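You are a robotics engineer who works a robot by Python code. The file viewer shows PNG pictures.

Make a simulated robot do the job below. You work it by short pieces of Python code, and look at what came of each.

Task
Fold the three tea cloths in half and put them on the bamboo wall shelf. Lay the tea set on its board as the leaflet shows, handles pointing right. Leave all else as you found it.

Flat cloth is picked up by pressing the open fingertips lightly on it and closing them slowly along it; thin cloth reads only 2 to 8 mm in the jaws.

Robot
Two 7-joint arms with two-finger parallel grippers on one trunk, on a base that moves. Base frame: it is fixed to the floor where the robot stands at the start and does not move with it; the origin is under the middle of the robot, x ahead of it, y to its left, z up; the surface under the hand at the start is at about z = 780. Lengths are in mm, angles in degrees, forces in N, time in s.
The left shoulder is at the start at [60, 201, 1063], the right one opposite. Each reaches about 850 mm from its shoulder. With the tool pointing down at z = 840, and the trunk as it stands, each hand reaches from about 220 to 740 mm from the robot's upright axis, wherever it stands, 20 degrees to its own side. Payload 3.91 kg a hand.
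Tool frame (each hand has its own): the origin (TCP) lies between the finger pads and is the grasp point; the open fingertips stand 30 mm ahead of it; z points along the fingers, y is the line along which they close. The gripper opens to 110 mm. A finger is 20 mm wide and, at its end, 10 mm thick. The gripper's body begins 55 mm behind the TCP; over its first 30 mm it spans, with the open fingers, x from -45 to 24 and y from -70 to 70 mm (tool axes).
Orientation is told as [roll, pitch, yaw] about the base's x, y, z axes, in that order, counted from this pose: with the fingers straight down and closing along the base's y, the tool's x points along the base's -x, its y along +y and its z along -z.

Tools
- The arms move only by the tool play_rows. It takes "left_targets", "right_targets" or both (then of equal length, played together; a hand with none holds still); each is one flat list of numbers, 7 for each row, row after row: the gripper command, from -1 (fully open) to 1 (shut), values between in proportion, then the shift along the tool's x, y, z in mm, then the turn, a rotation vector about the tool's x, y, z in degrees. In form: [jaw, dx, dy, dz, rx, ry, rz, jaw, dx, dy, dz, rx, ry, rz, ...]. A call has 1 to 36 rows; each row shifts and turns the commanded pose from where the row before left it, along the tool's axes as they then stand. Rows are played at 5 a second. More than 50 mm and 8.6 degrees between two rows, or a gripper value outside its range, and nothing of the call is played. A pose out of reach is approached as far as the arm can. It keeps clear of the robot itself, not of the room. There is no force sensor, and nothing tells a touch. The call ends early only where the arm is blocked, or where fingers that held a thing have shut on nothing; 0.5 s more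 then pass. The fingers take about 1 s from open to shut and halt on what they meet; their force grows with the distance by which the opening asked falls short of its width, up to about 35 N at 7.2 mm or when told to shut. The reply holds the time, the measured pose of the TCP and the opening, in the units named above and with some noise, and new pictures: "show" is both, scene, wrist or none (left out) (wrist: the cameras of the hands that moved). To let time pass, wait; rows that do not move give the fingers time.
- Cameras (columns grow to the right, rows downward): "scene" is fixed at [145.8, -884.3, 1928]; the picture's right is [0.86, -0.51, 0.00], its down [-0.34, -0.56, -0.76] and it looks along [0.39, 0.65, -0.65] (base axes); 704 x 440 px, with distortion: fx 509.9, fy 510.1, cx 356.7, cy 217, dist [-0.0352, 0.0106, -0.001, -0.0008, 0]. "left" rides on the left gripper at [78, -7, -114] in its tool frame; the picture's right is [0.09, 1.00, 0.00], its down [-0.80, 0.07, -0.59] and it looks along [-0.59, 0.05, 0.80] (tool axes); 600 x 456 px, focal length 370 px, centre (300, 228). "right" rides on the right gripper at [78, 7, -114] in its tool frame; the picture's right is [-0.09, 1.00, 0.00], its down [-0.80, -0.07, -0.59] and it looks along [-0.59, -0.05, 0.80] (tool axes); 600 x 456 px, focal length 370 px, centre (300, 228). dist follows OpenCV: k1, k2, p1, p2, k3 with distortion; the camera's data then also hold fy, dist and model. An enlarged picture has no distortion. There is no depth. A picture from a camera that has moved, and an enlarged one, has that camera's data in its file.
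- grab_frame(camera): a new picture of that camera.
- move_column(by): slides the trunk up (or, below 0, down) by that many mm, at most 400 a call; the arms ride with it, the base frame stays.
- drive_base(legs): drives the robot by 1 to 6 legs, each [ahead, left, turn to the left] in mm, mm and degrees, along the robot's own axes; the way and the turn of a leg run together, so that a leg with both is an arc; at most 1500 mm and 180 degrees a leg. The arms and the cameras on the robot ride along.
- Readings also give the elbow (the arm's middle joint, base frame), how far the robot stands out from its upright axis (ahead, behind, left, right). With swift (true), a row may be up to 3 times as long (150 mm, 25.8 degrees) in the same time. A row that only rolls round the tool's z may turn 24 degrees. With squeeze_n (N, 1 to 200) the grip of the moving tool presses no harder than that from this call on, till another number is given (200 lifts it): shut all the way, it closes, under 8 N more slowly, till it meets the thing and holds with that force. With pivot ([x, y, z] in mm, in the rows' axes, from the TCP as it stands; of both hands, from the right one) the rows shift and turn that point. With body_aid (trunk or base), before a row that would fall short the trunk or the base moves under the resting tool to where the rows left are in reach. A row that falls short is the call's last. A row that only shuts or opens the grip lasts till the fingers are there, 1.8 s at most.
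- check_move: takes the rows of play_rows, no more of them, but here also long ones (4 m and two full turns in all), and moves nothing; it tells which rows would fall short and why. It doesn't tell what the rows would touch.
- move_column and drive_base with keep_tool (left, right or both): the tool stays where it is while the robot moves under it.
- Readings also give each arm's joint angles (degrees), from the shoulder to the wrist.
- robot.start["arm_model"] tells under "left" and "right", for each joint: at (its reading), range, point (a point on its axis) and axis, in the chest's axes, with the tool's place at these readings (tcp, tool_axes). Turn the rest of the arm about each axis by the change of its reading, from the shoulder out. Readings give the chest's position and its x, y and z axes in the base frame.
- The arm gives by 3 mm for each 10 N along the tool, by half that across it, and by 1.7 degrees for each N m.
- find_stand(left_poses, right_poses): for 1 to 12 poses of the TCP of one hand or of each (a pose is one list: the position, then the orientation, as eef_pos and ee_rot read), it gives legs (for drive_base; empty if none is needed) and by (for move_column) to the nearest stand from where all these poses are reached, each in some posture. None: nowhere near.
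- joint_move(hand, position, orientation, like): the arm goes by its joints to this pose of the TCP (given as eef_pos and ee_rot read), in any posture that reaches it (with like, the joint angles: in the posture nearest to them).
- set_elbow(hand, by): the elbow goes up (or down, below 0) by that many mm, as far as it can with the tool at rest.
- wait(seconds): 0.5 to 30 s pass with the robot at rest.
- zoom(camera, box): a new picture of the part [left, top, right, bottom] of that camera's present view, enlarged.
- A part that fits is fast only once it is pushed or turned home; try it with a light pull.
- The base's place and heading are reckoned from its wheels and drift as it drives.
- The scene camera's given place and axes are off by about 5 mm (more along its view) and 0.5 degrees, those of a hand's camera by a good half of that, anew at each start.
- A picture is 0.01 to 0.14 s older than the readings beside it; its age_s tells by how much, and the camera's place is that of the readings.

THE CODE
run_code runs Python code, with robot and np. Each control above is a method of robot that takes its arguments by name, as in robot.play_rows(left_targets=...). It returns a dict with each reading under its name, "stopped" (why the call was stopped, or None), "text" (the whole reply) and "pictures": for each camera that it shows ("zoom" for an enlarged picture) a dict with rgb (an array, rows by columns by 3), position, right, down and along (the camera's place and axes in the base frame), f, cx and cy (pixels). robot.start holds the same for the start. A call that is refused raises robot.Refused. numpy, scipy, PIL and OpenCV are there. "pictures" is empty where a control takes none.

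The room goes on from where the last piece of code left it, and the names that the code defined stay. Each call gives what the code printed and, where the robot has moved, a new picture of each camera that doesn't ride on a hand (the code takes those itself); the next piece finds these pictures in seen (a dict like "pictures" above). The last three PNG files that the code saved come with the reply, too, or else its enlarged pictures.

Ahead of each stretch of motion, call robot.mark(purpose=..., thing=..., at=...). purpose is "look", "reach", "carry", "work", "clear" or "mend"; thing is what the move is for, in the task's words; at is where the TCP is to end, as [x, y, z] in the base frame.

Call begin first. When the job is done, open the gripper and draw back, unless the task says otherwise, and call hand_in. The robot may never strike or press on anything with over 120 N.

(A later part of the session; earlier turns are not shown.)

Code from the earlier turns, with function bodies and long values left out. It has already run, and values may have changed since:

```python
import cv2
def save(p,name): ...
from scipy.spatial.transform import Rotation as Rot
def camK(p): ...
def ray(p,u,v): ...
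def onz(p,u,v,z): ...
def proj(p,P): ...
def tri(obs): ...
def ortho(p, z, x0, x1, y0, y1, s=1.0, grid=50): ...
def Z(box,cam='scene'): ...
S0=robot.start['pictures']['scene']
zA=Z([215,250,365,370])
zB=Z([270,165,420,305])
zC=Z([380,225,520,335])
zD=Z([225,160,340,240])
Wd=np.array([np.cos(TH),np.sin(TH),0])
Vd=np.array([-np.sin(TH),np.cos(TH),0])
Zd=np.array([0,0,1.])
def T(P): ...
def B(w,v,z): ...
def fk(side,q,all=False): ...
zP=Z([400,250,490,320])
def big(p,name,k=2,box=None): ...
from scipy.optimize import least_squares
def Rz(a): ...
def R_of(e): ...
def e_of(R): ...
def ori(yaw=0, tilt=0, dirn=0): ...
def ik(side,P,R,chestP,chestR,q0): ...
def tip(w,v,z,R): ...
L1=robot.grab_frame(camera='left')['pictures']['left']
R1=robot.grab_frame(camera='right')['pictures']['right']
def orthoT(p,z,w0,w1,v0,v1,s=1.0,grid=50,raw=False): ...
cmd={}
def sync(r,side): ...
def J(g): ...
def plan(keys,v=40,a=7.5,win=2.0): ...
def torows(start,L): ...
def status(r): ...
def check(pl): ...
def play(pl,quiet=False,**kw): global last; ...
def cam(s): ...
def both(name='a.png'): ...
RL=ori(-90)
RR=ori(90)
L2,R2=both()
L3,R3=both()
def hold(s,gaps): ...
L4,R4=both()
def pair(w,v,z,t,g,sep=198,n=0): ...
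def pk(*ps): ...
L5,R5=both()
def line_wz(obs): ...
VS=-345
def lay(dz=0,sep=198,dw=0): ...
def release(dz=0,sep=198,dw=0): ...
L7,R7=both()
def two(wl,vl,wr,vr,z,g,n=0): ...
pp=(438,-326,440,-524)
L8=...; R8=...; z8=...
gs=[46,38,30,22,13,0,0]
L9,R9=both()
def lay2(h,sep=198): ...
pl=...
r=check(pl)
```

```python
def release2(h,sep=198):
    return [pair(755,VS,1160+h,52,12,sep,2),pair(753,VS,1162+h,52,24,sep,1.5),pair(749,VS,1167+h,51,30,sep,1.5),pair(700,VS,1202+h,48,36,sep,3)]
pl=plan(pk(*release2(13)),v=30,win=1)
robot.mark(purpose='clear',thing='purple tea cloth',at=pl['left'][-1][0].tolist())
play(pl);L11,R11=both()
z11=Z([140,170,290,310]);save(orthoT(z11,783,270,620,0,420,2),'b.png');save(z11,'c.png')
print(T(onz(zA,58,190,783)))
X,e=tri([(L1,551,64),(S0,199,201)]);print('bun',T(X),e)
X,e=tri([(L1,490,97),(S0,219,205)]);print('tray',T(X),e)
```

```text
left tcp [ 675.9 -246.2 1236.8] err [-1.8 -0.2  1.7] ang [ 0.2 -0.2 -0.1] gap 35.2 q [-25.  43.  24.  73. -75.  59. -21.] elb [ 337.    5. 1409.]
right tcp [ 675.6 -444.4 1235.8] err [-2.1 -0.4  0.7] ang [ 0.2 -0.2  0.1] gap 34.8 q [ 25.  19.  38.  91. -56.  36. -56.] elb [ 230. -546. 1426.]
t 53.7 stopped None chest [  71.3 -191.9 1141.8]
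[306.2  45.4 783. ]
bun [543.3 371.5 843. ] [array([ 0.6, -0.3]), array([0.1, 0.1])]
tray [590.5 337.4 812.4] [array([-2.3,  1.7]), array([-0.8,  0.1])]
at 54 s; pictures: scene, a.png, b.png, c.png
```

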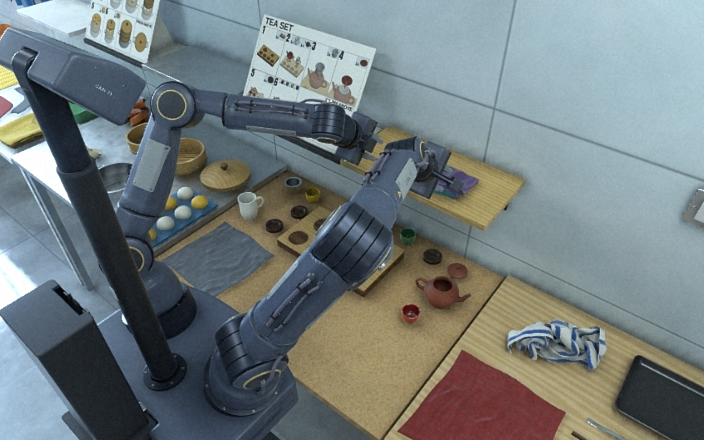

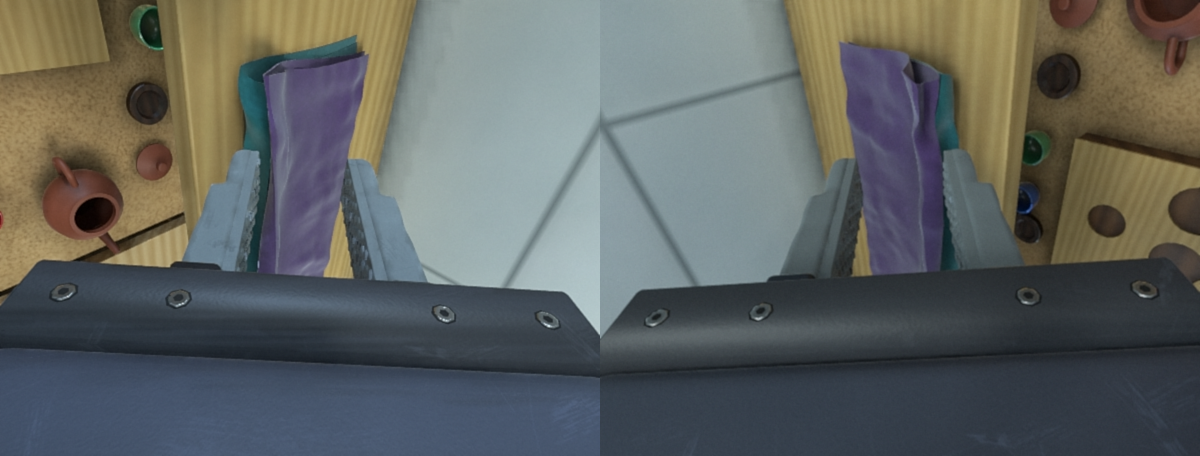

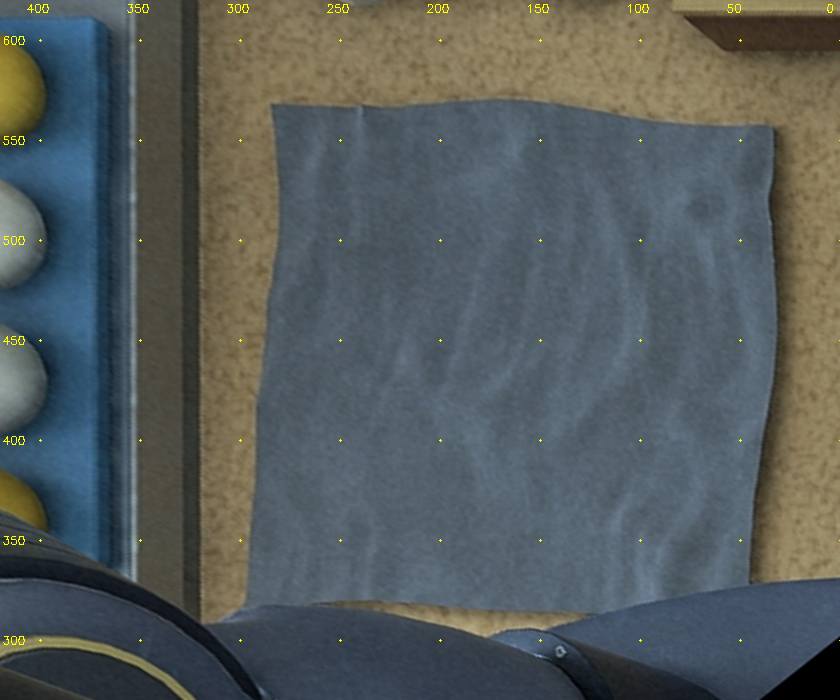

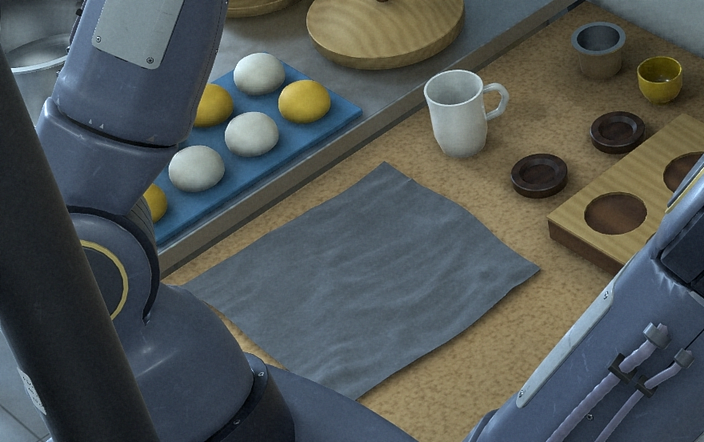

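```python
pp=(441,254,433,56)
pl=plan(pk(pair(580,-260,1170,32,54),pair(470,60,980,6,54),two(*pp,860,54),two(*pp,792,54,2.5),two(*pp,778.5,54,2)),v=42)
r=check(pl)
if 'every row' in r['text']:
    robot.mark(purpose='reach',thing='grey tea cloth',at=pl['left'][-1][0].tolist())
    play(pl);L12,R12=both();z12=Z([320,90,540,250]);save(z12,'b.png')
    save(np.hstack([orthoT(L12,783,280,600,130,330,2),orthoT(R12,783,280,600,-20,180,2)]),'c.png')
```

```text
23 rows: every row is in reach
left tcp [440.4 255.7 811.1] err [-0.6  1.7  2.6] ang [ 0.1 -0.1  0.1] gap 52.5 q [ 45.  47.   5. 101. -47.  25. -90.] elb [ 305.  253. 1299.]
right tcp [431.5  57.4 810.6] err [-1.5  1.4  2.1] ang [0.  0.  0.2] gap 53.5 q [-34.  94.  31.  63. -60.  57.  -5.] elb [ 406. -206. 1185.]
t 59.3 stopped None chest [  70.6 -189.5 1142.4]
at 59 s; pictures: scene, a.png, b.png, c.png
```

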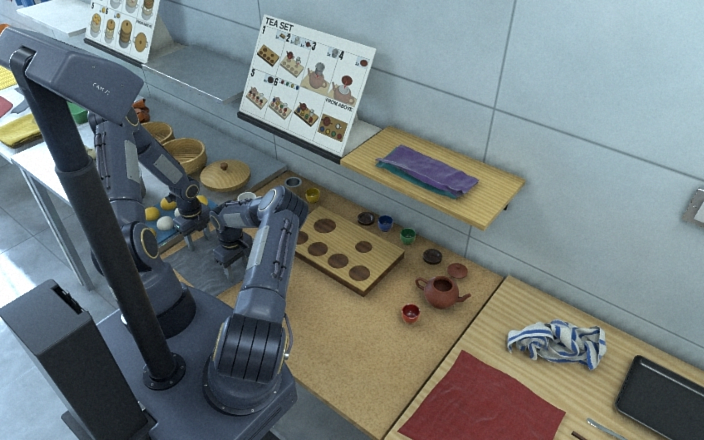

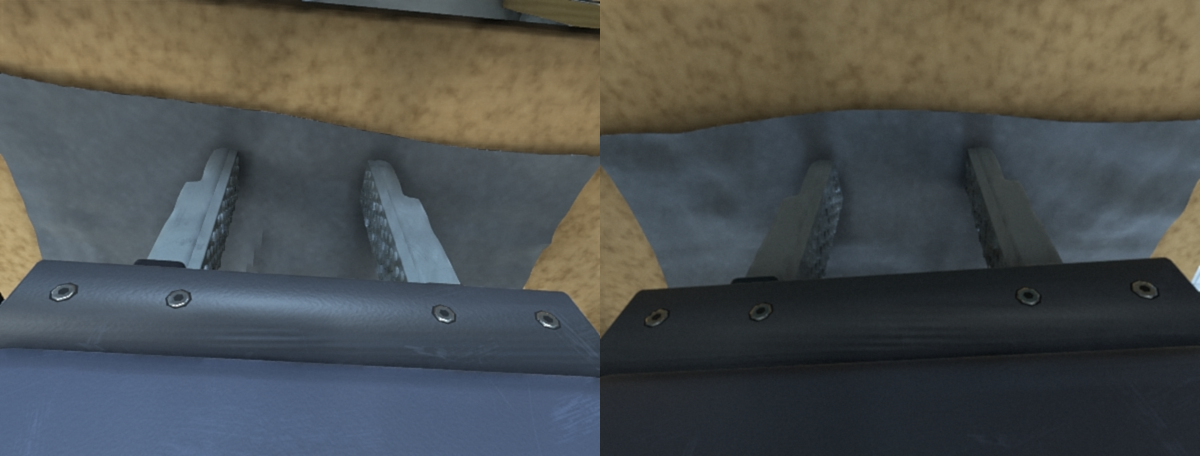

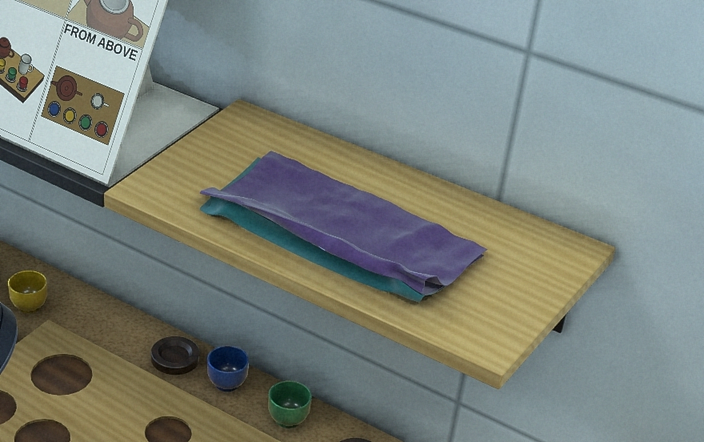

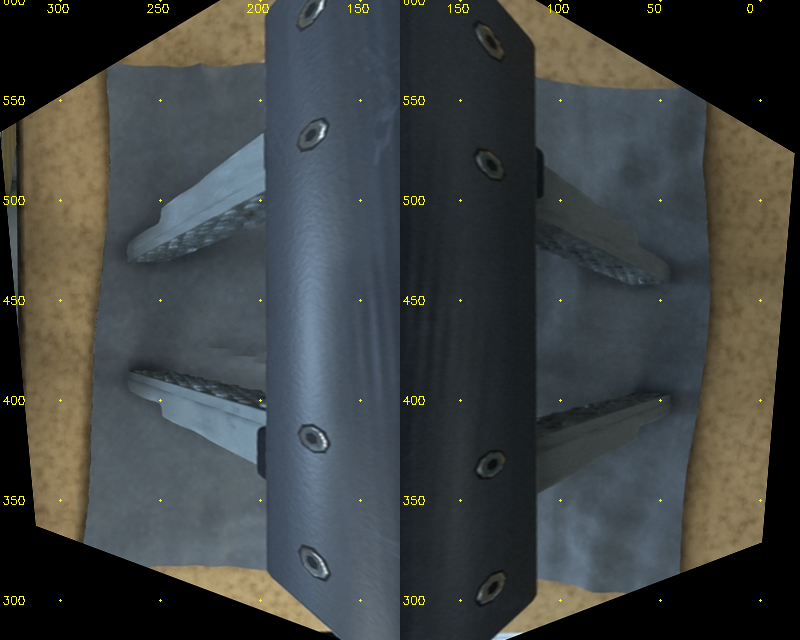

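```python
robot.mark(purpose='work',thing='grey tea cloth',at=cmd['left'][0].tolist())
play({s:hold(s,gs) for s in ('left','right')});L13,R13=both()
save(orthoT(z12,1150,670,950,-600,-100,2),'b.png')
```

```text
left tcp [440.1 255.4 811.2] err [-0.9  1.4  2.7] ang [-0.  -0.2  0.2] gap 2.8 q [ 45.  47.   5. 101. -47.  25. -90.] elb [ 304.  254. 1299.]
right tcp [431.   57.2 810.6] err [-2.   1.2  2.1] ang [0.1 0.1 0. ] gap 2.2 q [-34.  94.  31.  63. -60.  57.  -5.] elb [ 407. -206. 1186.]
t 67.7 stopped None chest [  70.6 -189.2 1142.3]
at 68 s; pictures: scene, a.png, b.png
```

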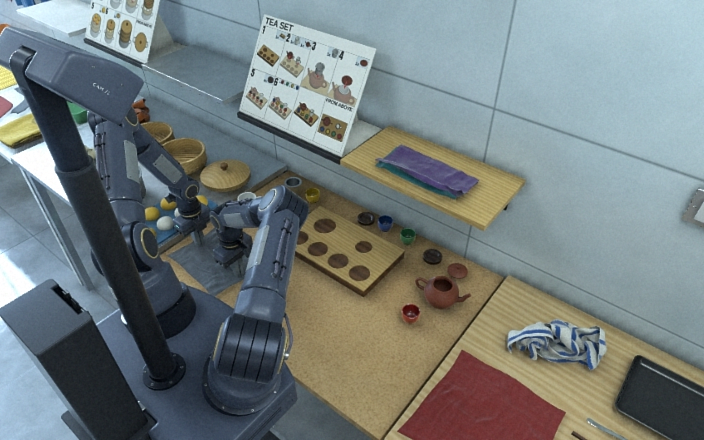

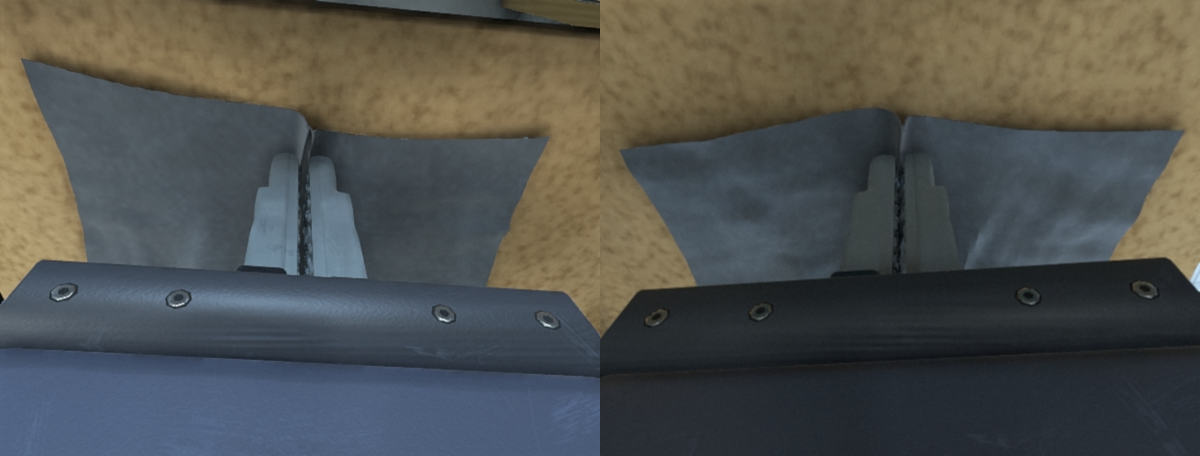

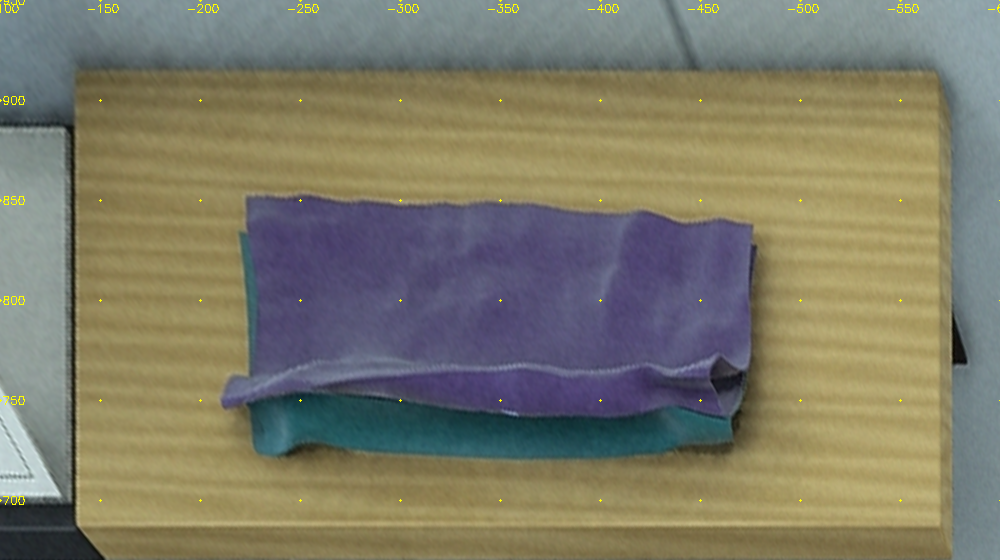

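```python
pl=plan(pk(pair(437,150,925,0,0,n=4.5),pair(490,-100,1110,22,0),pair(630,-320,1285,58,0),pair(760,VS,1292,66,0),*lay2(30)),v=44)
r=check(pl)
if 'every row' in r['text'] and len(pl['left'])<=36:
    robot.mark(purpose='carry',thing='grey tea cloth',at=pl['left'][-1][0].tolist())
    play(pl);L14,R14=both();z14=Z([320,90,540,250]);save(z14,'b.png')
```

```text
36 rows: every row is in reach
left tcp [ 730.9 -246.2 1211.7] err [-1.4 -0.2  2.2] ang [ 0.1 -0.2  0.1] gap 2.8 q [-17.  52.  36.  67. -90.  60. -20.] elb [ 385.    8. 1364.]
right tcp [ 730.9 -444.3 1211.3] err [-1.5 -0.3  1.8] ang [-0.  -0.2  0. ] gap 2.2 q [ 20.  28.  33.  84. -67.  31. -50.] elb [ 278. -546. 1404.]
t 75.5 stopped None chest [  71.7 -192.  1142.9]
at 76 s; pictures: scene, a.png, b.png
```

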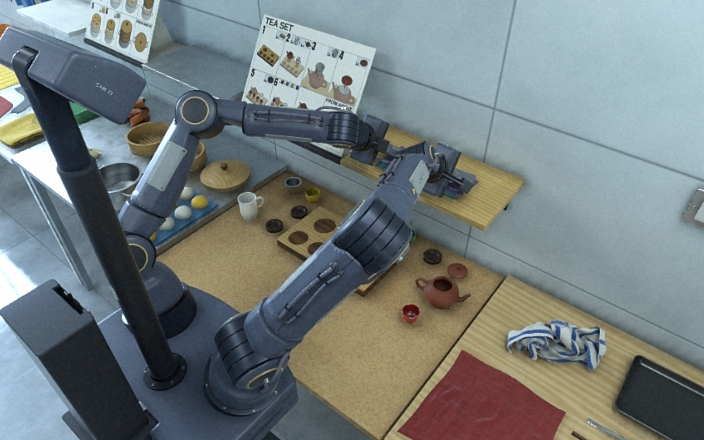

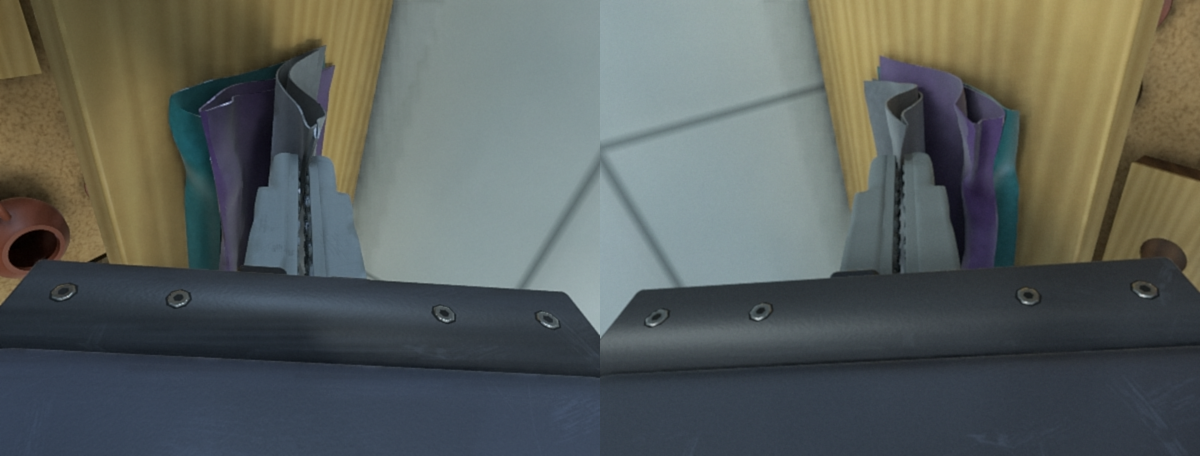

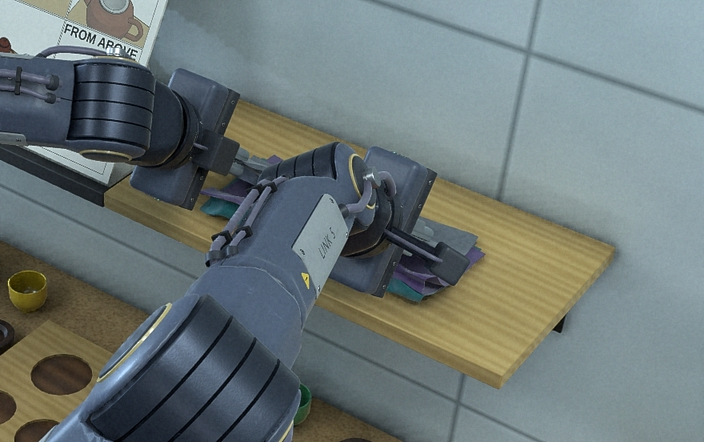

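```python
pl=plan(pk(*release2(20)),v=30,win=1)
robot.mark(purpose='clear',thing='grey tea cloth',at=pl['left'][-1][0].tolist())
play(pl);L15,R15=both()
zS=Z([225,160,340,240]);save(zS,'b.png');zT=Z([270,190,400,300]);save(zT,'c.png')
```

```text
left tcp [ 675.5 -245.9 1243.8] err [-2.2  0.1  1.7] ang [ 0.1 -0.1 -0. ] gap 35.0 q [-18.  45.  38.  72. -83.  66. -21.] elb [ 358.   21. 1392.]
right tcp [ 676.5 -444.  1243.6] err [-1.2  0.   1.5] ang [ 0.2 -0.3 -0. ] gap 35.2 q [ 24.  19.  38.  90. -56.  37. -57.] elb [ 228. -545. 1428.]
t 77.8 stopped None chest [  71.3 -191.9 1142.9]
at 78 s; pictures: scene, a.png, b.png, c.png
```

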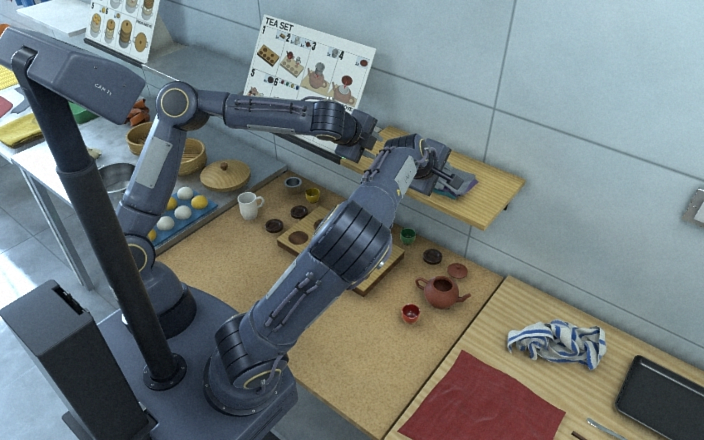

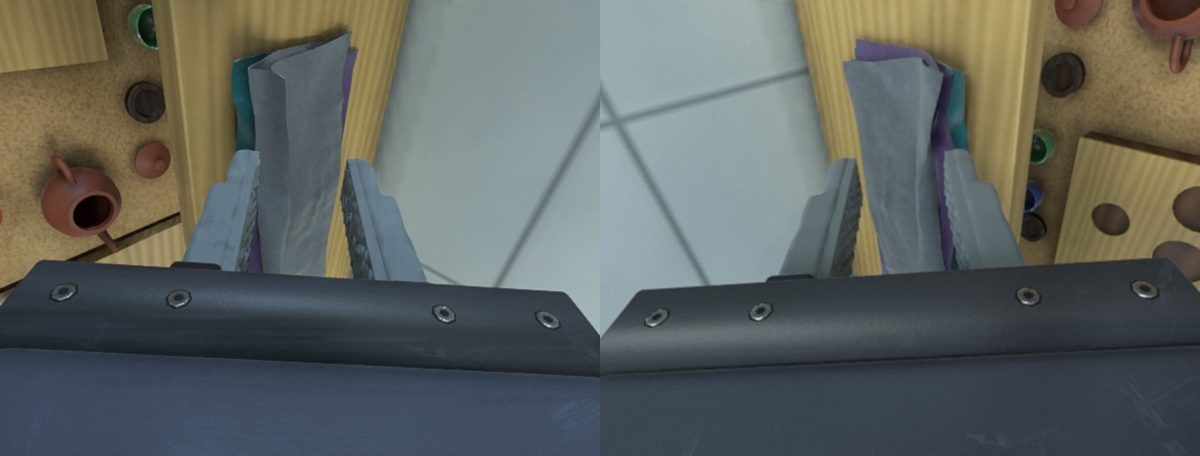

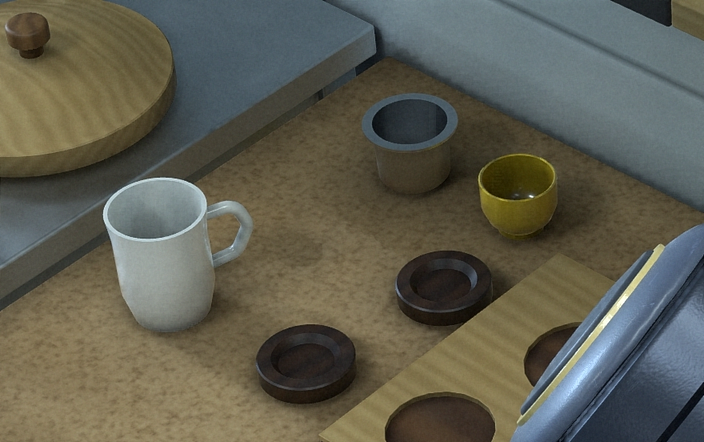

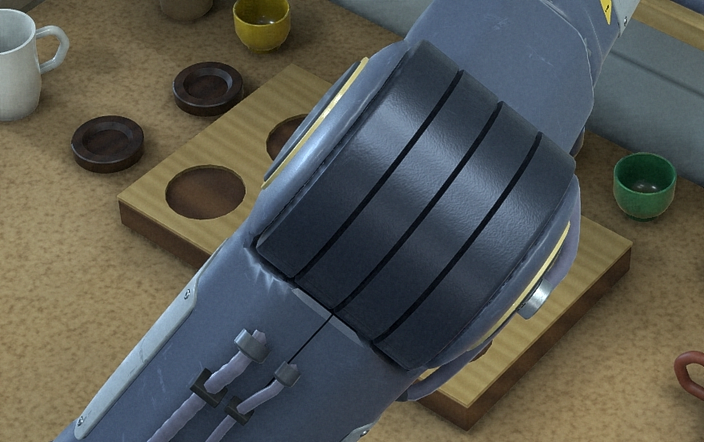

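```python
ZT=780.
tiles=[Z(b) for b in ([200,240,340,328],[290,290,430,378],[380,240,520,328],[320,340,460,428],[220,165,360,253],[160,215,300,303])]
views=[('scene',p) for p in tiles+[zB,zC,zD]]+[('left',p) for p in (L1,L2,L3,L4,L5,L7,L8,L9,L11,L12,L13,L15)]+[('right',p) for p in (R1,R2,R3,R4,R5,R7,R8,R9,R11,R12,R13,R15)]
DEL={k:np.zeros(6) for k in ('scene','left','right')}
def Rc(p):
    M=np.array([p['right'],p['down'],p['along']]).T;u,_,vt=np.linalg.svd(M);return u@vt
def cor(p,k,d=None):
    d=DEL[k] if d is None else d
    R=Rc(p);R2=R@Rot.from_rotvec(np.radians(d[3:])).as_matrix();q=dict(p)
    q['position']=np.array(p['position'])+R@d[:3];q['right'],q['down'],q['along']=R2.T;return q
w0,w1,v0,v1,sc=285,915,-575,315,1.0
def prep(k,p):
    im=orthoT(cor(p,k),ZT,w0,w1,v0,v1,sc,0)
    hsv=cv2.cvtColor(cv2.GaussianBlur(im,(0,0),1.5),cv2.COLOR_RGB2HSV)
    m=(hsv[...,0]>=12)&(hsv[...,0]<=26)&(hsv[...,1]>60)&(hsv[...,2]>60)
    m[int(w1-850):int(w1-580),int(v1-95):int(v1+320)]=False
    g=cv2.cvtColor(im,cv2.COLOR_RGB2GRAY).astype(np.float32)
    g=cv2.GaussianBlur(g,(0,0),1.0)-cv2.GaussianBlur(g,(0,0),4)
    return g,cv2.erode(m.astype(np.uint8),np.ones((25,25),np.uint8),borderValue=0)>0
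def matches(views,S=14,H=10,step=22,thr=0.78):
    pre=[prep(k,p) for k,p in views];M=[]
    for i in range(len(views)):
        for j in range(i+1,len(views)):
            if views[i][0]=='scene' and views[j][0]=='scene': continue
            m=pre[i][1]&pre[j][1];ys,xs=np.nonzero(m[::4,::4]);used=set();got=[]
            for y,x in zip(ys*4,xs*4):
                key=(y//step,x//step)
                if key in used or y<H+S or x<H+S or y>=m.shape[0]-H-S or x>=m.shape[1]-H-S: continue
                used.add(key)
                c=cv2.matchTemplate(pre[i][0][y-H-S:y+H+S+1,x-H-S:x+H+S+1],pre[j][0][y-H:y+H+1,x-H:x+H+1],cv2.TM_CCOEFF_NORMED)
                _,mx,_,(a,b)=cv2.minMaxLoc(c)
                if mx<thr or a in(0,2*S) or b in(0,2*S): continue
                da=(c[b,a-1]-c[b,a+1])/(2*(c[b,a-1]-2*mx+c[b,a+1]));db=(c[b-1,a]-c[b+1,a])/(2*(c[b-1,a]-2*mx+c[b+1,a]))
                Pi=B(w1-(y+b+db-S),v1-(x+a+da-S),ZT);Pj=B(w1-y,v1-x,ZT)
                got.append((proj(cor(views[i][1],views[i][0]),Pi),proj(cor(views[j][1],views[j][0]),Pj),(Pi-Pj)[:2]))
            if len(got)>=2:
                got=[got[t] for t in np.linspace(0,len(got)-1,min(len(got),12)).astype(int)]
                M.append((i,j,np.array([g[0] for g in got]),np.array([g[1] for g in got]),np.array([g[2] for g in got])))
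    return M
import time;t0=time.time()
M=matches(views);print(len(M),sum(len(m[2]) for m in M),time.time()-t0)
for m in M[:200]:
    if views[m[0]][0]!='scene' or len(m[2])>8: print(m[0],views[m[0]][0],m[1],views[m[1]][0],len(m[2]),np.median(m[4],0),m[4].std(0))
```

```text
119 1169 1.7491810321807861
0 scene 10 left 12 [-0.4  3.2] [0.2 0.4]
0 scene 11 left 12 [-0.2  2.1] [0.2 0.4]
0 scene 12 left 12 [-0.6  2.8] [0.4 0.4]
0 scene 30 right 12 [0.1 5.7] [0.2 0.2]
0 scene 31 right 12 [0.2 5.9] [0.2 0.2]
1 scene 21 right 12 [ 0.2 -0.1] [0.3 0.4]
1 scene 23 right 12 [-0.   3.4] [0.2 0.2]
1 scene 24 right 12 [-0.2  3.4] [0.1 0.2]
2 scene 13 left 12 [-0.9 -0.1] [0.8 0.5]
2 scene 14 left 12 [-0.   0.1] [0.7 0.5]
2 scene 17 left 12 [-0.2  0.6] [0.7 0.5]
2 scene 20 left 12 [-0.5 -0.1] [0.7 0.5]
2 scene 21 right 12 [-0.  -0.5] [0.3 0.2]
2 scene 26 right 12 [2.2 2.2] [0.3 0.5]
2 scene 29 right 12 [2.5 2.7] [0.3 0.4]
2 scene 32 right 12 [2.1 2.5] [0.4 0.3]
4 scene 9 left 12 [2.2 6.3] [0.6 0.7]
5 scene 9 left 12 [2.  7.1] [0.6 0.7]
5 scene 10 left 12 [-0.5  3.1] [0.2 0.4]
5 scene 11 left 12 [-0.3  2.1] [0.2 0.4]
5 scene 12 left 12 [-0.7  2.8] [0.4 0.5]
5 scene 30 right 12 [-0.1  5.7] [0.2 0.2]
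5 scene 31 right 12 [0.1 5.9] [0.2 0.2]
6 scene 9 left 12 [2.6 6.5] [0.8 0.9]
6 scene 13 left 12 [-0.9  0.1] [0.2 0.2]
6 scene 14 left 12 [-0.   0.1] [0.2 0.5]
6 scene 17 left 12 [-0.   0.6] [0.3 0.3]
6 scene 20 left 12 [-0.5 -0. ] [0.4 0.3]
6 scene 21 right 12 [-0.2 -0.5] [0.3 0.3]
6 scene 25 right 10 [3.1 2.4] [0.2 0.6]
6 scene 26 right 12 [1.9 2.1] [0.2 0.5]
6 scene 29 right 12 [2.3 2.6] [0.2 0.5]
6 scene 32 right 12 [2.  2.3] [0.3 0.4]
7 scene 13 left 12 [-1.3 -0.2] [0.7 0.4]
7 scene 14 left 12 [-0.4 -0. ] [0.7 0.5]
7 scene 17 left 12 [-0.1  0.7] [0.6 0.5]
7 scene 20 left 12 [-0.5  0. ] [0.8 0.5]
7 scene 21 right 12 [ 0.  -0.4] [0.2 0.2]
7 scene 25 right 9 [3.1 2.2] [0.2 0.5]
7 scene 26 right 12 [2.1 2.2] [0.3 0.5]
7 scene 29 right 12 [2.6 2.6] [0.2 0.4]
7 scene 32 right 12 [2.2 2.4] [0.2 0.4]
8 scene 9 left 12 [2.5 6.1] [0.5 0.9]
9 left 10 left 4 [-1.4 -3.5] [0.1 0.1]
9 left 25 right 4 [4.2 0.8] [0.5 0.3]
10 left 11 left 11 [ 0.  -1.4] [0.1 0.1]
10 left 12 left 11 [-0.3 -0.8] [0.2 0.1]
10 left 30 right 10 [0.5 2.3] [0.3 0.3]
10 left 31 right 7 [0.4 2.3] [0.1 0.3]
11 left 12 left 12 [-0.4  0.7] [0.2 0.1]
11 left 30 right 10 [0.4 3.6] [0.3 0.4]
11 left 31 right 7 [0.4 3.4] [0.2 0.3]
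12 left 30 right 10 [0.7 3. ] [0.5 0.3]
12 left 31 right 8 [0.6 2.7] [0.3 0.3]
13 left 14 left 12 [ 0.9 -0.2] [0.1 0.2]
13 left 17 left 12 [0.9 0.3] [0.1 0.2]
13 left 20 left 12 [ 0.4 -0.4] [0.2 0.2]
13 left 25 right 7 [3.7 2.3] [0.3 0.2]
13 left 26 right 12 [2.9 1.8] [0.2 0.2]
13 left 29 right 12 [3.3 2.4] [0.1 0.2]
13 left 32 right 12 [2.9 1.8] [0.3 0.3]
14 left 17 left 12 [0.  0.4] [0.1 0.1]
14 left 20 left 12 [-0.5 -0.2] [0.1 0.1]
14 left 21 right 12 [-0.4 -1.2] [0.3 0.1]
14 left 25 right 8 [2.8 2.5] [0.2 0.1]
14 left 26 right 12 [1.9 2. ] [0.1 0.2]
14 left 29 right 12 [2.4 2.5] [0.2 0.2]
14 left 32 right 12 [1.9 2. ] [0.2 0.1]
15 left 16 left 12 [-0.2  0.1] [0.1 0.2]
15 left 21 right 6 [1.6 0.3] [0.2 0.3]
15 left 23 right 11 [1. 3.] [0.5 0.4]
15 left 24 right 10 [0.9 2.9] [0.4 0.4]
16 left 21 right 6 [1.7 0.5] [0.2 0.2]
16 left 23 right 11 [1.2 3.1] [0.4 0.5]
16 left 24 right 9 [1. 3.] [0.3 0.4]
17 left 20 left 12 [-0.6 -0.6] [1.7 1. ]
17 left 21 right 12 [-0.4 -1.5] [0.3 0.2]
17 left 25 right 6 [2.7 2.1] [0.1 0.1]
17 left 26 right 12 [1.8 1.6] [0.1 0.1]
17 left 29 right 12 [2.2 2.1] [0.4 3.5]
17 left 32 right 12 [1.9 1.7] [0.5 0.3]
18 left 19 left 3 [0.1 0. ] [0.  0.1]
20 left 21 right 12 [ 0.1 -0.9] [0.2 0.1]
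20 left 25 right 7 [3.3 2.7] [0.2 0.2]
20 left 26 right 12 [2.4 2.2] [0.1 0.1]
20 left 29 right 12 [2.8 2.6] [0.2 0.2]
20 left 32 right 12 [2.4 2.2] [1.2 0.9]
21 right 22 right 4 [-0.4  3.1] [0.1 0.1]
21 right 23 right 7 [-0.4  2.8] [0.  0.2]
21 right 24 right 8 [-0.6  2.7] [0.1 0.1]
21 right 26 right 12 [2.2 3.2] [0.2 0.2]
21 right 29 right 11 [2.5 3.7] [0.2 0.2]
21 right 32 right 10 [2.2 3.4] [0.1 0.2]
22 right 23 right 2 [0.1 0.3] [0.  0.2]
23 right 24 right 12 [-0.1 -0.2] [0.1 0.1]
25 right 26 right 12 [-0.8 -0.4] [0.2 0.2]
25 right 29 right 12 [-0.4  0.1] [0.2 0.5]
25 right 32 right 12 [-0.8 -0.3] [0.4 0.6]
26 right 29 right 12 [0.4 0.4] [0.2 0.2]
26 right 32 right 12 [-0.   0.2] [0.2 0.1]
29 right 32 right 12 [-0.4 -0.3] [1.2 2.6]
30 right 31 right 12 [0.1 0. ] [0.1 0.1]
at 78 s; pictures: 114_zoom.png, 115_zoom.png, 116_zoom.png
```

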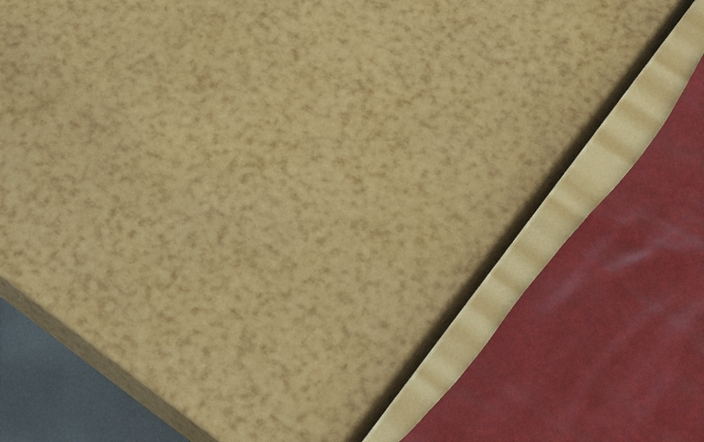

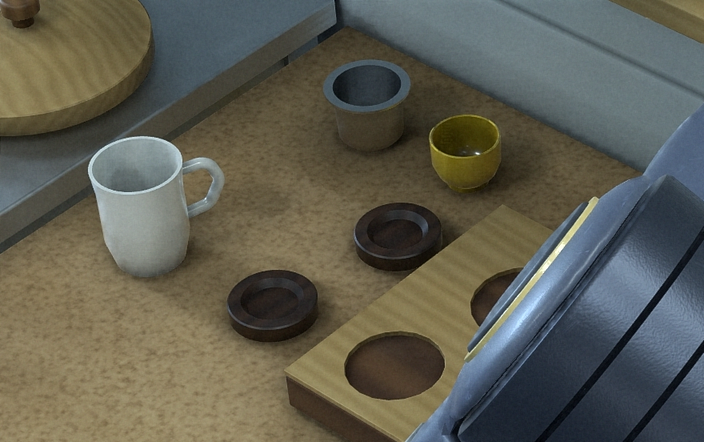

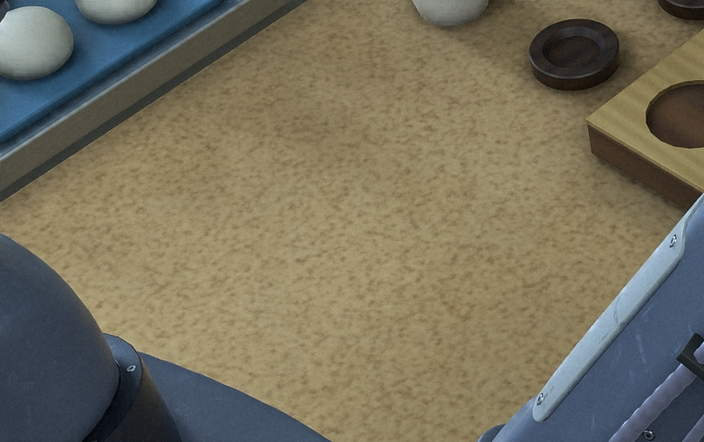

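```python
def backz(p,uv,z):
    d=np.array(p['along'])+((uv[:,0]-p['cx'])/p['f'])[:,None]*np.array(p['right'])+((uv[:,1]-p['cy'])/p['f'])[:,None]*np.array(p['down'])
    o=np.array(p['position']);return o+d*((z-o[2])/d[:,2])[:,None]
toolcam={'left':dict(position=np.array([78,-7,-114.]),right=np.array([0.0872,0.9962,0]),along=np.array([-0.5925,0.0518,0.8039]),f=369.7,cx=300,cy=228),
         'right':dict(position=np.array([78,7,-114.]),right=np.array([-0.0872,0.9962,0]),along=np.array([-0.5925,-0.0518,0.8039]),f=369.7,cx=300,cy=228)}
for s in toolcam: toolcam[s]['down']=np.cross(toolcam[s]['along'],toolcam[s]['right'])
print(proj(toolcam['left'],[10,0,30]),proj(toolcam['right'],[10,0,30]))
def solveBA(views,M):
    hv=[i for i,(k,p) in enumerate(views) if k!='scene'];idx={i:n for n,i in enumerate(hv)}
    def un(x): return {'scene':x[:6],'left':x[6:12],'right':x[12:18]},x[18],x[19:].reshape(-1,6)
    def f(x):
        D,z,E=un(x);C=[cor(p,k,D[k]+(E[idx[i]] if i in idx else 0)) for i,(k,p) in enumerate(views)]
        r=[]
        for i,j,a,b,_ in M: r.append(((backz(C[i],a,ZT+z)-backz(C[j],b,ZT+z))[:,:2]/0.7).ravel())
        r=np.concatenate(r);r=np.sign(r)*np.sqrt(2*np.log1p(r*r/2)+1e-12)
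        pr=[D['scene']/[6,6,8,.6,.6,.6],D['left']/[2,2,2,.3,.3,.3],D['right']/[2,2,2,.3,.3,.3],[z/0.7],(E/[.4,.4,.4,.08,.08,.08]).ravel()]
        pr.append((proj(cor(toolcam['left'],'left',D['left']),[10,0,30])-[305.3,153])/[0.7,4])
        pr.append((proj(cor(toolcam['right'],'right',D['right']),[10,0,30])-[299.5,155])/[0.7,4])
        return np.concatenate([r]+pr)
    x0=np.r_[DEL['scene'],DEL['left'],DEL['right'],0,np.zeros(6*len(hv))]
    s=least_squares(f,x0,max_nfev=15);D,z,E=un(s.x)
    cov=np.sqrt(np.diag(np.linalg.inv(s.jac.T@s.jac)))
    with np.printoptions(precision=2): print(D,z,'sd',cov[:19],'E',E.std(0),'fing',s.fun[-4:],np.sqrt(np.mean(s.fun**2)))
    return D
t0=time.time();D=solveBA(views,M);print(time.time()-t0)
save(np.zeros((8,8,3),np.uint8),'a.png')
```

```text
[302.5 155.4] [297.5 155.4]
{'scene': array([-0.27,  0.08,  4.85, -0.07,  0.03, -0.2 ]), 'left': array([-0.34,  0.27,  2.29, -0.11, -0.17,  0.14]), 'right': array([-0.38,  1.46,  1.03,  0.25, -0.15, -0.03])} 0.5588550575717598 sd [1.06 0.96 0.82 0.03 0.04 0.03 0.26 0.42 0.4  0.06 0.05 0.04 0.27 0.43 0.4  0.06 0.05 0.05 0.47] E [0.13 0.18 0.18 0.03 0.03 0.03] fing [-1.54 -0.01 -0.11 -0.46] 0.2715308200571477
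7.0524444580078125
at 78 s; pictures: a.png
```

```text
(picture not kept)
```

```python
DEL.update(D);ZT=780.5
from scipy.ndimage import map_coordinates
def CZ(box,c='scene'): return cor(Z(box,c),c)
def CC(s): return cor(cam(s),s)
def circ(c,n=72,a0=0,a1=360):
    a=np.radians(np.linspace(a0,a1,n,endpoint=False));w,v,z,r=c
    return (w+r*np.cos(a))[:,None]*Wd+(v+r*np.sin(a))[:,None]*Vd+z*Zd
def fitc(ps,c0,fix=(),rng=(3,2,1.2),arcs=None):
    c=np.array(c0,float);free=[i for i in range(4) if i not in fix]
    ims=[cv2.GaussianBlur(p['rgb'].astype(np.float32),(0,0),0.8) for p in ps]
    arcs=arcs or [(0,360)]*len(ps)
    for rg in rng:
        obs=[]
        for p,im,ar in zip(ps,ims,arcs):
            uv=proj(p,circ(c,72,*ar));tg=proj(p,circ(c,72,ar[0]+.5,ar[1]+.5))-uv;n=np.c_[tg[:,1],-tg[:,0]];n/=np.linalg.norm(n,axis=1)[:,None]
            k=p['f']/((B(*c[:3])-p['position'])@p['along']);ts=np.linspace(-rg*k,rg*k,25)
            Q=uv[:,None]+n[:,None]*ts[None,:,None]
            def smp(Q): return np.stack([map_coordinates(im[...,ch],[Q[...,1],Q[...,0]],order=1,mode='nearest') for ch in range(3)],-1)
            g=np.linalg.norm(smp(Q+n[:,None]*.7)-smp(Q-n[:,None]*.7),axis=-1);b=g.argmax(1)
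            ok=(b>0)&(b<24)&(g.max(1)>4)&(uv[:,0]>2)&(uv[:,1]>2)&(uv[:,0]<im.shape[1]-3)&(uv[:,1]<im.shape[0]-3)
            obs.append((p,Q[np.arange(72),b],n,ok,k,ar))
        def f(x):
            cc=c.copy();cc[free]=x
            return np.concatenate([(((proj(p,circ(cc,72,*ar))-q)*n).sum(1)/k)[ok] for p,q,n,ok,k,ar in obs])
        s=least_squares(f,c[free],loss='cauchy',f_scale=0.3);c[free]=s.x
    return c,round(float(np.median(np.abs(s.fun))),2),len(s.fun)
def show(ps,cs,name,size=330,pad=1.7,pts=()):
    out=[]
    for p in ps:
        uv=np.concatenate([proj(p,circ(c)) for c in cs]);ce=(uv.max(0)+uv.min(0))/2;h=(uv.max(0)-uv.min(0)).max()/2*pad;k=size/2/h
        A=np.array([[k,0,size/2-k*ce[0]],[0,k,size/2-k*ce[1]]]);im=cv2.warpAffine(p['rgb'],A,(size,size),flags=cv2.INTER_CUBIC)
        im=(255*(im/255.)**0.7).astype(np.uint8)
        for c in cs:
            for q in proj(p,circ(c,36)): cv2.circle(im,tuple(int(round(t)) for t in (A@np.r_[q,1])),1,(0,255,255),-1)
        for P in pts: cv2.circle(im,tuple(int(round(t)) for t in (A@np.r_[proj(p,P),1])),2,(255,0,255),-1)
        out.append(im)
    im=np.hstack(out)
    if name: save(im,name)
    return im
cB,cC,cD,cP,cS,cT=[cor(p,'scene') for p in (zB,zC,zD,zP,zS,zT)];cL1=cor(L1,'left');cR1=cor(R1,'right');cL15=cor(L15,'left');cR15=cor(R15,'right')
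hL=CZ([20,130,190,260],'left');hR=CZ([470,170,600,270],'right')
print(T(tri([(cB,397,341),(cR1,391,196)])[0]),T(tri([(cB,411,258),(cL1,52,176)])[0]),T(tri([(cT,205,192),(cL1,192,113)])[0]),T(tri([(cP,338,213),(cL15,93,212)])[0]))
rows=[]
for nm,ps,c0 in [('c4',[cB,cR1],(644,-239,807,32)),('mug',[cB,cL1,hR],(740,-183,807,26.5)),('c1',[cT,cL1],(644,3,807,32)),('pot',[cB,cL1],(740,-22,807,37))]:
    c,e,n=fitc(ps,c0,rng=(4,3,2,1.2));print(nm,c,e,n);rows.append(show(ps[:2],[c],None))
save(np.vstack([np.hstack(rows[:2]),np.hstack(rows[2:])]),'a.png');save(hL,'b.png')
```

```text
[ 640.2 -243.5  812.5] [ 734.8 -187.   815.2] [636.9   0.4 815.6] [ 727.8 -472.6  848.1]
c4 [ 640.8 -243.   812.5   31.6] 0.19 144
mug [ 734.9 -186.3  815.6   26.7] 0.17 191
c1 [638.2   1.2 815.2  31.6] 0.27 142
pot [735.3 -24.9 813.7  36.6] 0.2 103
at 78 s; pictures: a.png, b.png
```

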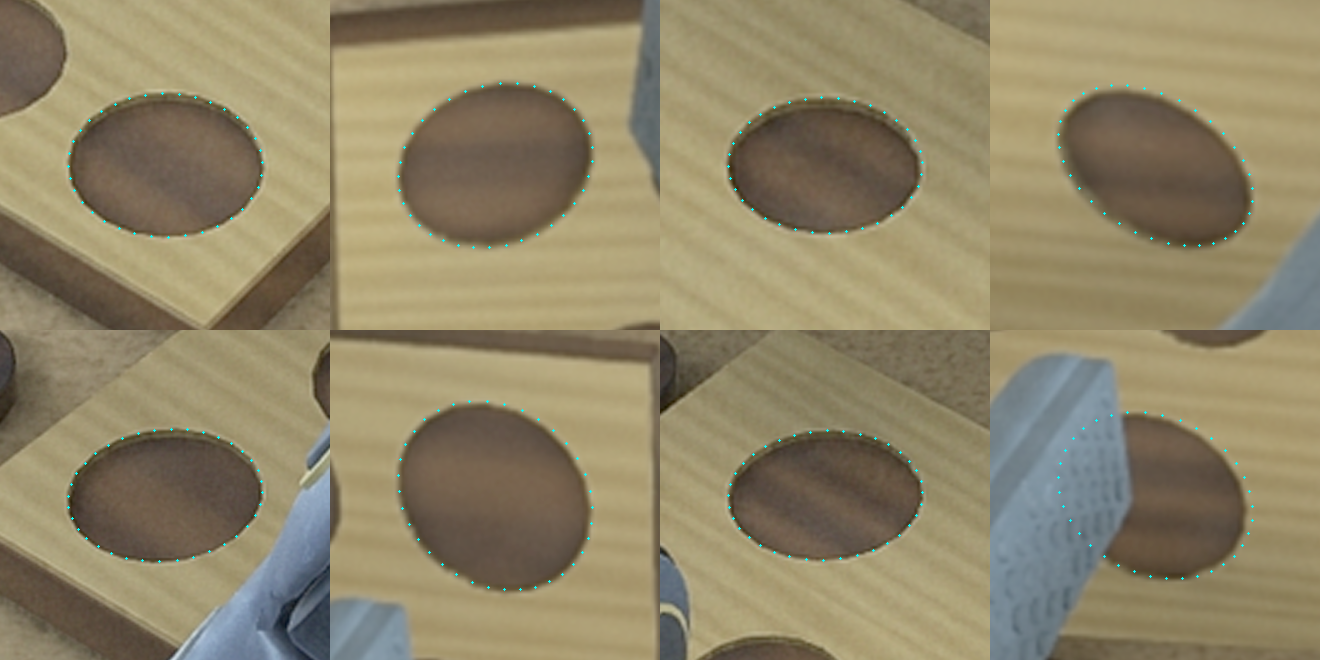

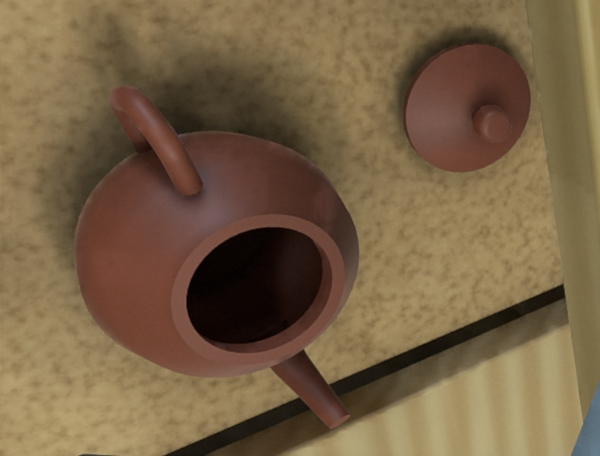

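```python
ZB=814.3;REC={}
for nm,ps,c0 in [('c1',[cT,cL1],(638,1,ZB,31.6)),('c2',[cB,cL1],(639,-80,ZB,31.6)),('c3',[cB,cL1],(640,-161,ZB,31.6)),('c4',[cB,cR1],(640,-243,ZB,31.6)),('mug',[cB,cL1,hR],(735,-186,ZB,26.7)),('pot',[cB,cL1],(735,-25,ZB,36.6))]:
    c,e,n=fitc(ps,c0,fix=(2,));print(nm,c,e,n);REC[nm]=c
IT={};rows=[]
def item(nm,obs,r,ps=None,**kw):
    X=T(tri(obs)[0]);ps=ps or [o[0] for o in obs];c,e,n=fitc(ps,(*X,r),**kw);IT[nm]=c;print(nm,X,c,e,n);rows.append(show(ps[:2],[c],None,size=220,pad=2.2))
item('pot_in',[(cP,338,218),(hL,257,287)],26.5,rng=(2,1.5,1))
item('pot_out',[(cP,338,218),(hL,257,287)],32,rng=(2,1.5,1))
item('lid',[(cP,431,129),(hL,468,107)],30)
item('mug',[(cS,156,209),(cL1,401,147)],30)
item('str',[(cS,410,122),(cL1,346,257)],30)
item('yel',[(cS,518,178),(cL1,284,254)],24)
item('co1',[(cS,306,355),(cL1,299,124)],29)
item('co2',[(cS,444,279),(cL1,281,195)],29)
item('red',[(cC,194,344),(cR1,209,189)],24)
save(np.vstack([np.hstack(rows[i:i+3]) for i in (0,3,6)]),'a.png')
```

```text
c1 [638.6   1.9 814.3  31.7] 0.23 123
c2 [639.8 -81.5 814.3  31.4] 0.34 121
c3 [ 639.4 -162.   814.3   31.7] 0.16 103
c4 [ 639.7 -243.7  814.3   31.5] 0.21 144
mug [ 735.4 -185.5  814.3   26.8] 0.12 166
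pot [734.7 -25.4 814.3  36.6] 0.23 109
pot_in [ 727.8 -473.3  845.7] [ 727.8 -473.5  848.3   26.8] 0.17 143
pot_out [ 727.8 -473.3  845.7] [ 727.8 -473.5  848.3   32. ] 0.17 123
lid [ 852.9 -457.7  789.1] [ 852.3 -457.7  791.1   31. ] 0.19 142
mug [641.5 237.4 856.3] [642.  236.4 858.4  29.8] 0.24 127
str [831.9 209.9 823.9] [830.6 208.7 826.1  31.2] 0.2 144
yel [835.5 118.4 821. ] [834.9 118.2 821.7  22. ] 0.21 127
co1 [648.3 124.7 795.3] [648.8 124.1 794.9  30.1] 0.2 120
co2 [752.  108.1 795.5] [752.9 108.  794.7  29.9] 0.22 133
red [ 613.2 -443.5  815.8] [ 612.8 -444.5  820.    22.8] 0.11 144
at 78 s; pictures: a.png
```

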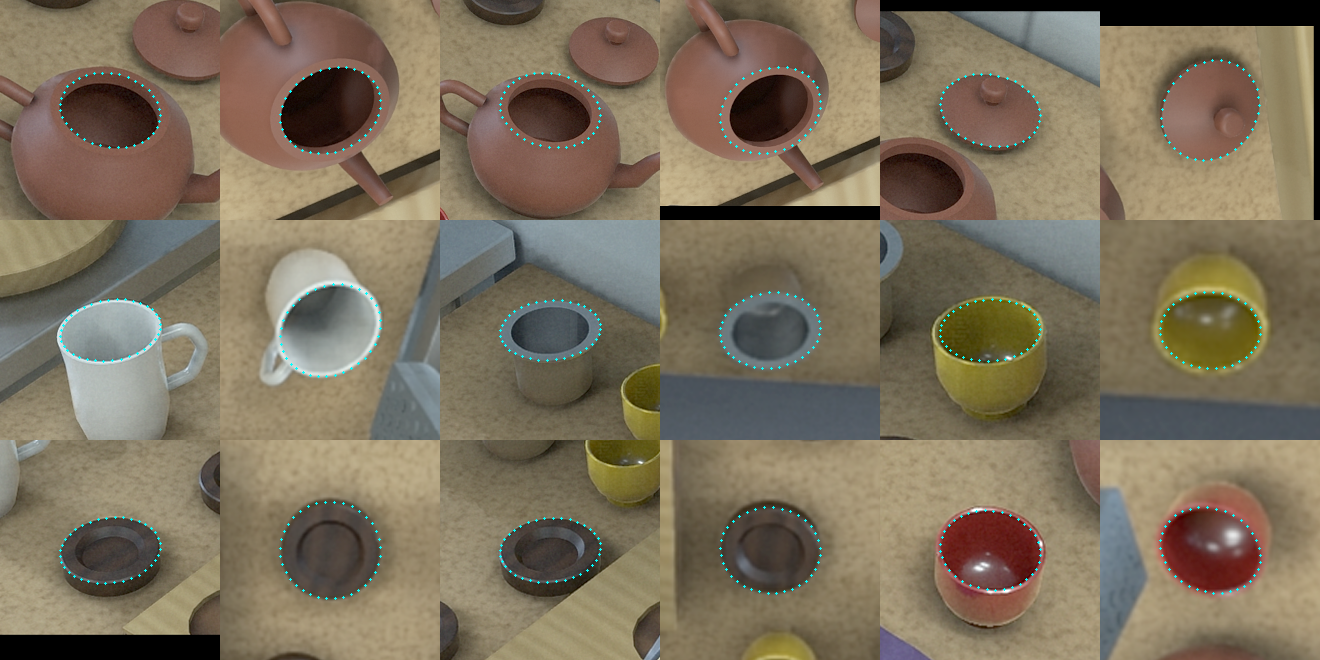

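```python
rows=[]
cL5,cR5,cL7,cR7,cL11,cR11=cor(L5,'left'),cor(R5,'right'),cor(L7,'left'),cor(R7,'right'),cor(L11,'left'),cor(R11,'right')
item('green',[(cC,182,33),(cR5,509,123),(cL5,68,30)],22.5)
item('blue',[(cB,479,175),(cR5,493,176)],22.5)
item('coA',[(cB,418,165),(cR5,494,208)],30)
item('coB',[(cC,280,118),(cR5,546,51),(cL5,70,101)],30)
for nm,p,uv,z,r in [('green',cC,(182,33),821,22.5),('blue',cB,(479,175),821,22.5),('coA',cB,(418,165),794.8,30),('coB',cC,(280,118),794.8,30)]:
    c,e,n=fitc([p],(*T(onz(p,*uv,z)),r),fix=(2,));print(nm,'scene only',c,e);IT[nm+'_s']=c
print('board',[T(onz(cB,*q,ZB)) for q in [(274,128),(541,269),(412,398)]])
print('spout',T(tri([(cP,507,283),(hL,340,421)])[0]),'handle root',T(tri([(cP,243,203),(hL,191,189)])[0]),'handle top',T(tri([(cP,188,180),(hL,135,100)])[0]))
print('knob',T(tri([(cP,434,96),(hL,497,128)])[0]))
print('mug handle',T(tri([(cS,238,207),(cL1,369,175)])[0]))
zK=Z([160,330,330,440]);save(zK,'b.png');save(np.hstack(rows),'a.png')
```

```text
green [ 862.4 -265.1  819.7] [ 863.9 -264.2  823.9   21.9] 0.31 98
blue [ 847.9 -188.1  845.5] [ 856.4 -181.   839.9   22.6] 0.2 107
coA [863.1 -99.3 798.9] [866.6 -95.9 797.7  30. ] 0.34 109
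coB [ 853.7 -364.8  793.1] [ 857.  -364.6  792.7   29.9] 0.28 190
green scene only [ 867.8 -262.3  821.    22.7] 0.09
blue scene only [ 874.3 -168.7  821.    22.9] 0.19
coA scene only [868.6 -92.6 794.8  29.9] 0.21
coB scene only [ 855.2 -365.5  794.8   29.9] 0.09
board [array([802.1,  53.5, 814.3]), array([ 802.8, -295.9,  814.3]), array([ 592.6, -298.3,  814.3])]
spout [ 743.8 -550.7  844.2] handle root [ 718.5 -431.   835. ] handle top [ 716.  -399.2  827.4]
knob [ 851.1 -457.4  814.4]
mug handle [684.6 212.4 843.8]
at 78 s; pictures: b.png, a.png
```

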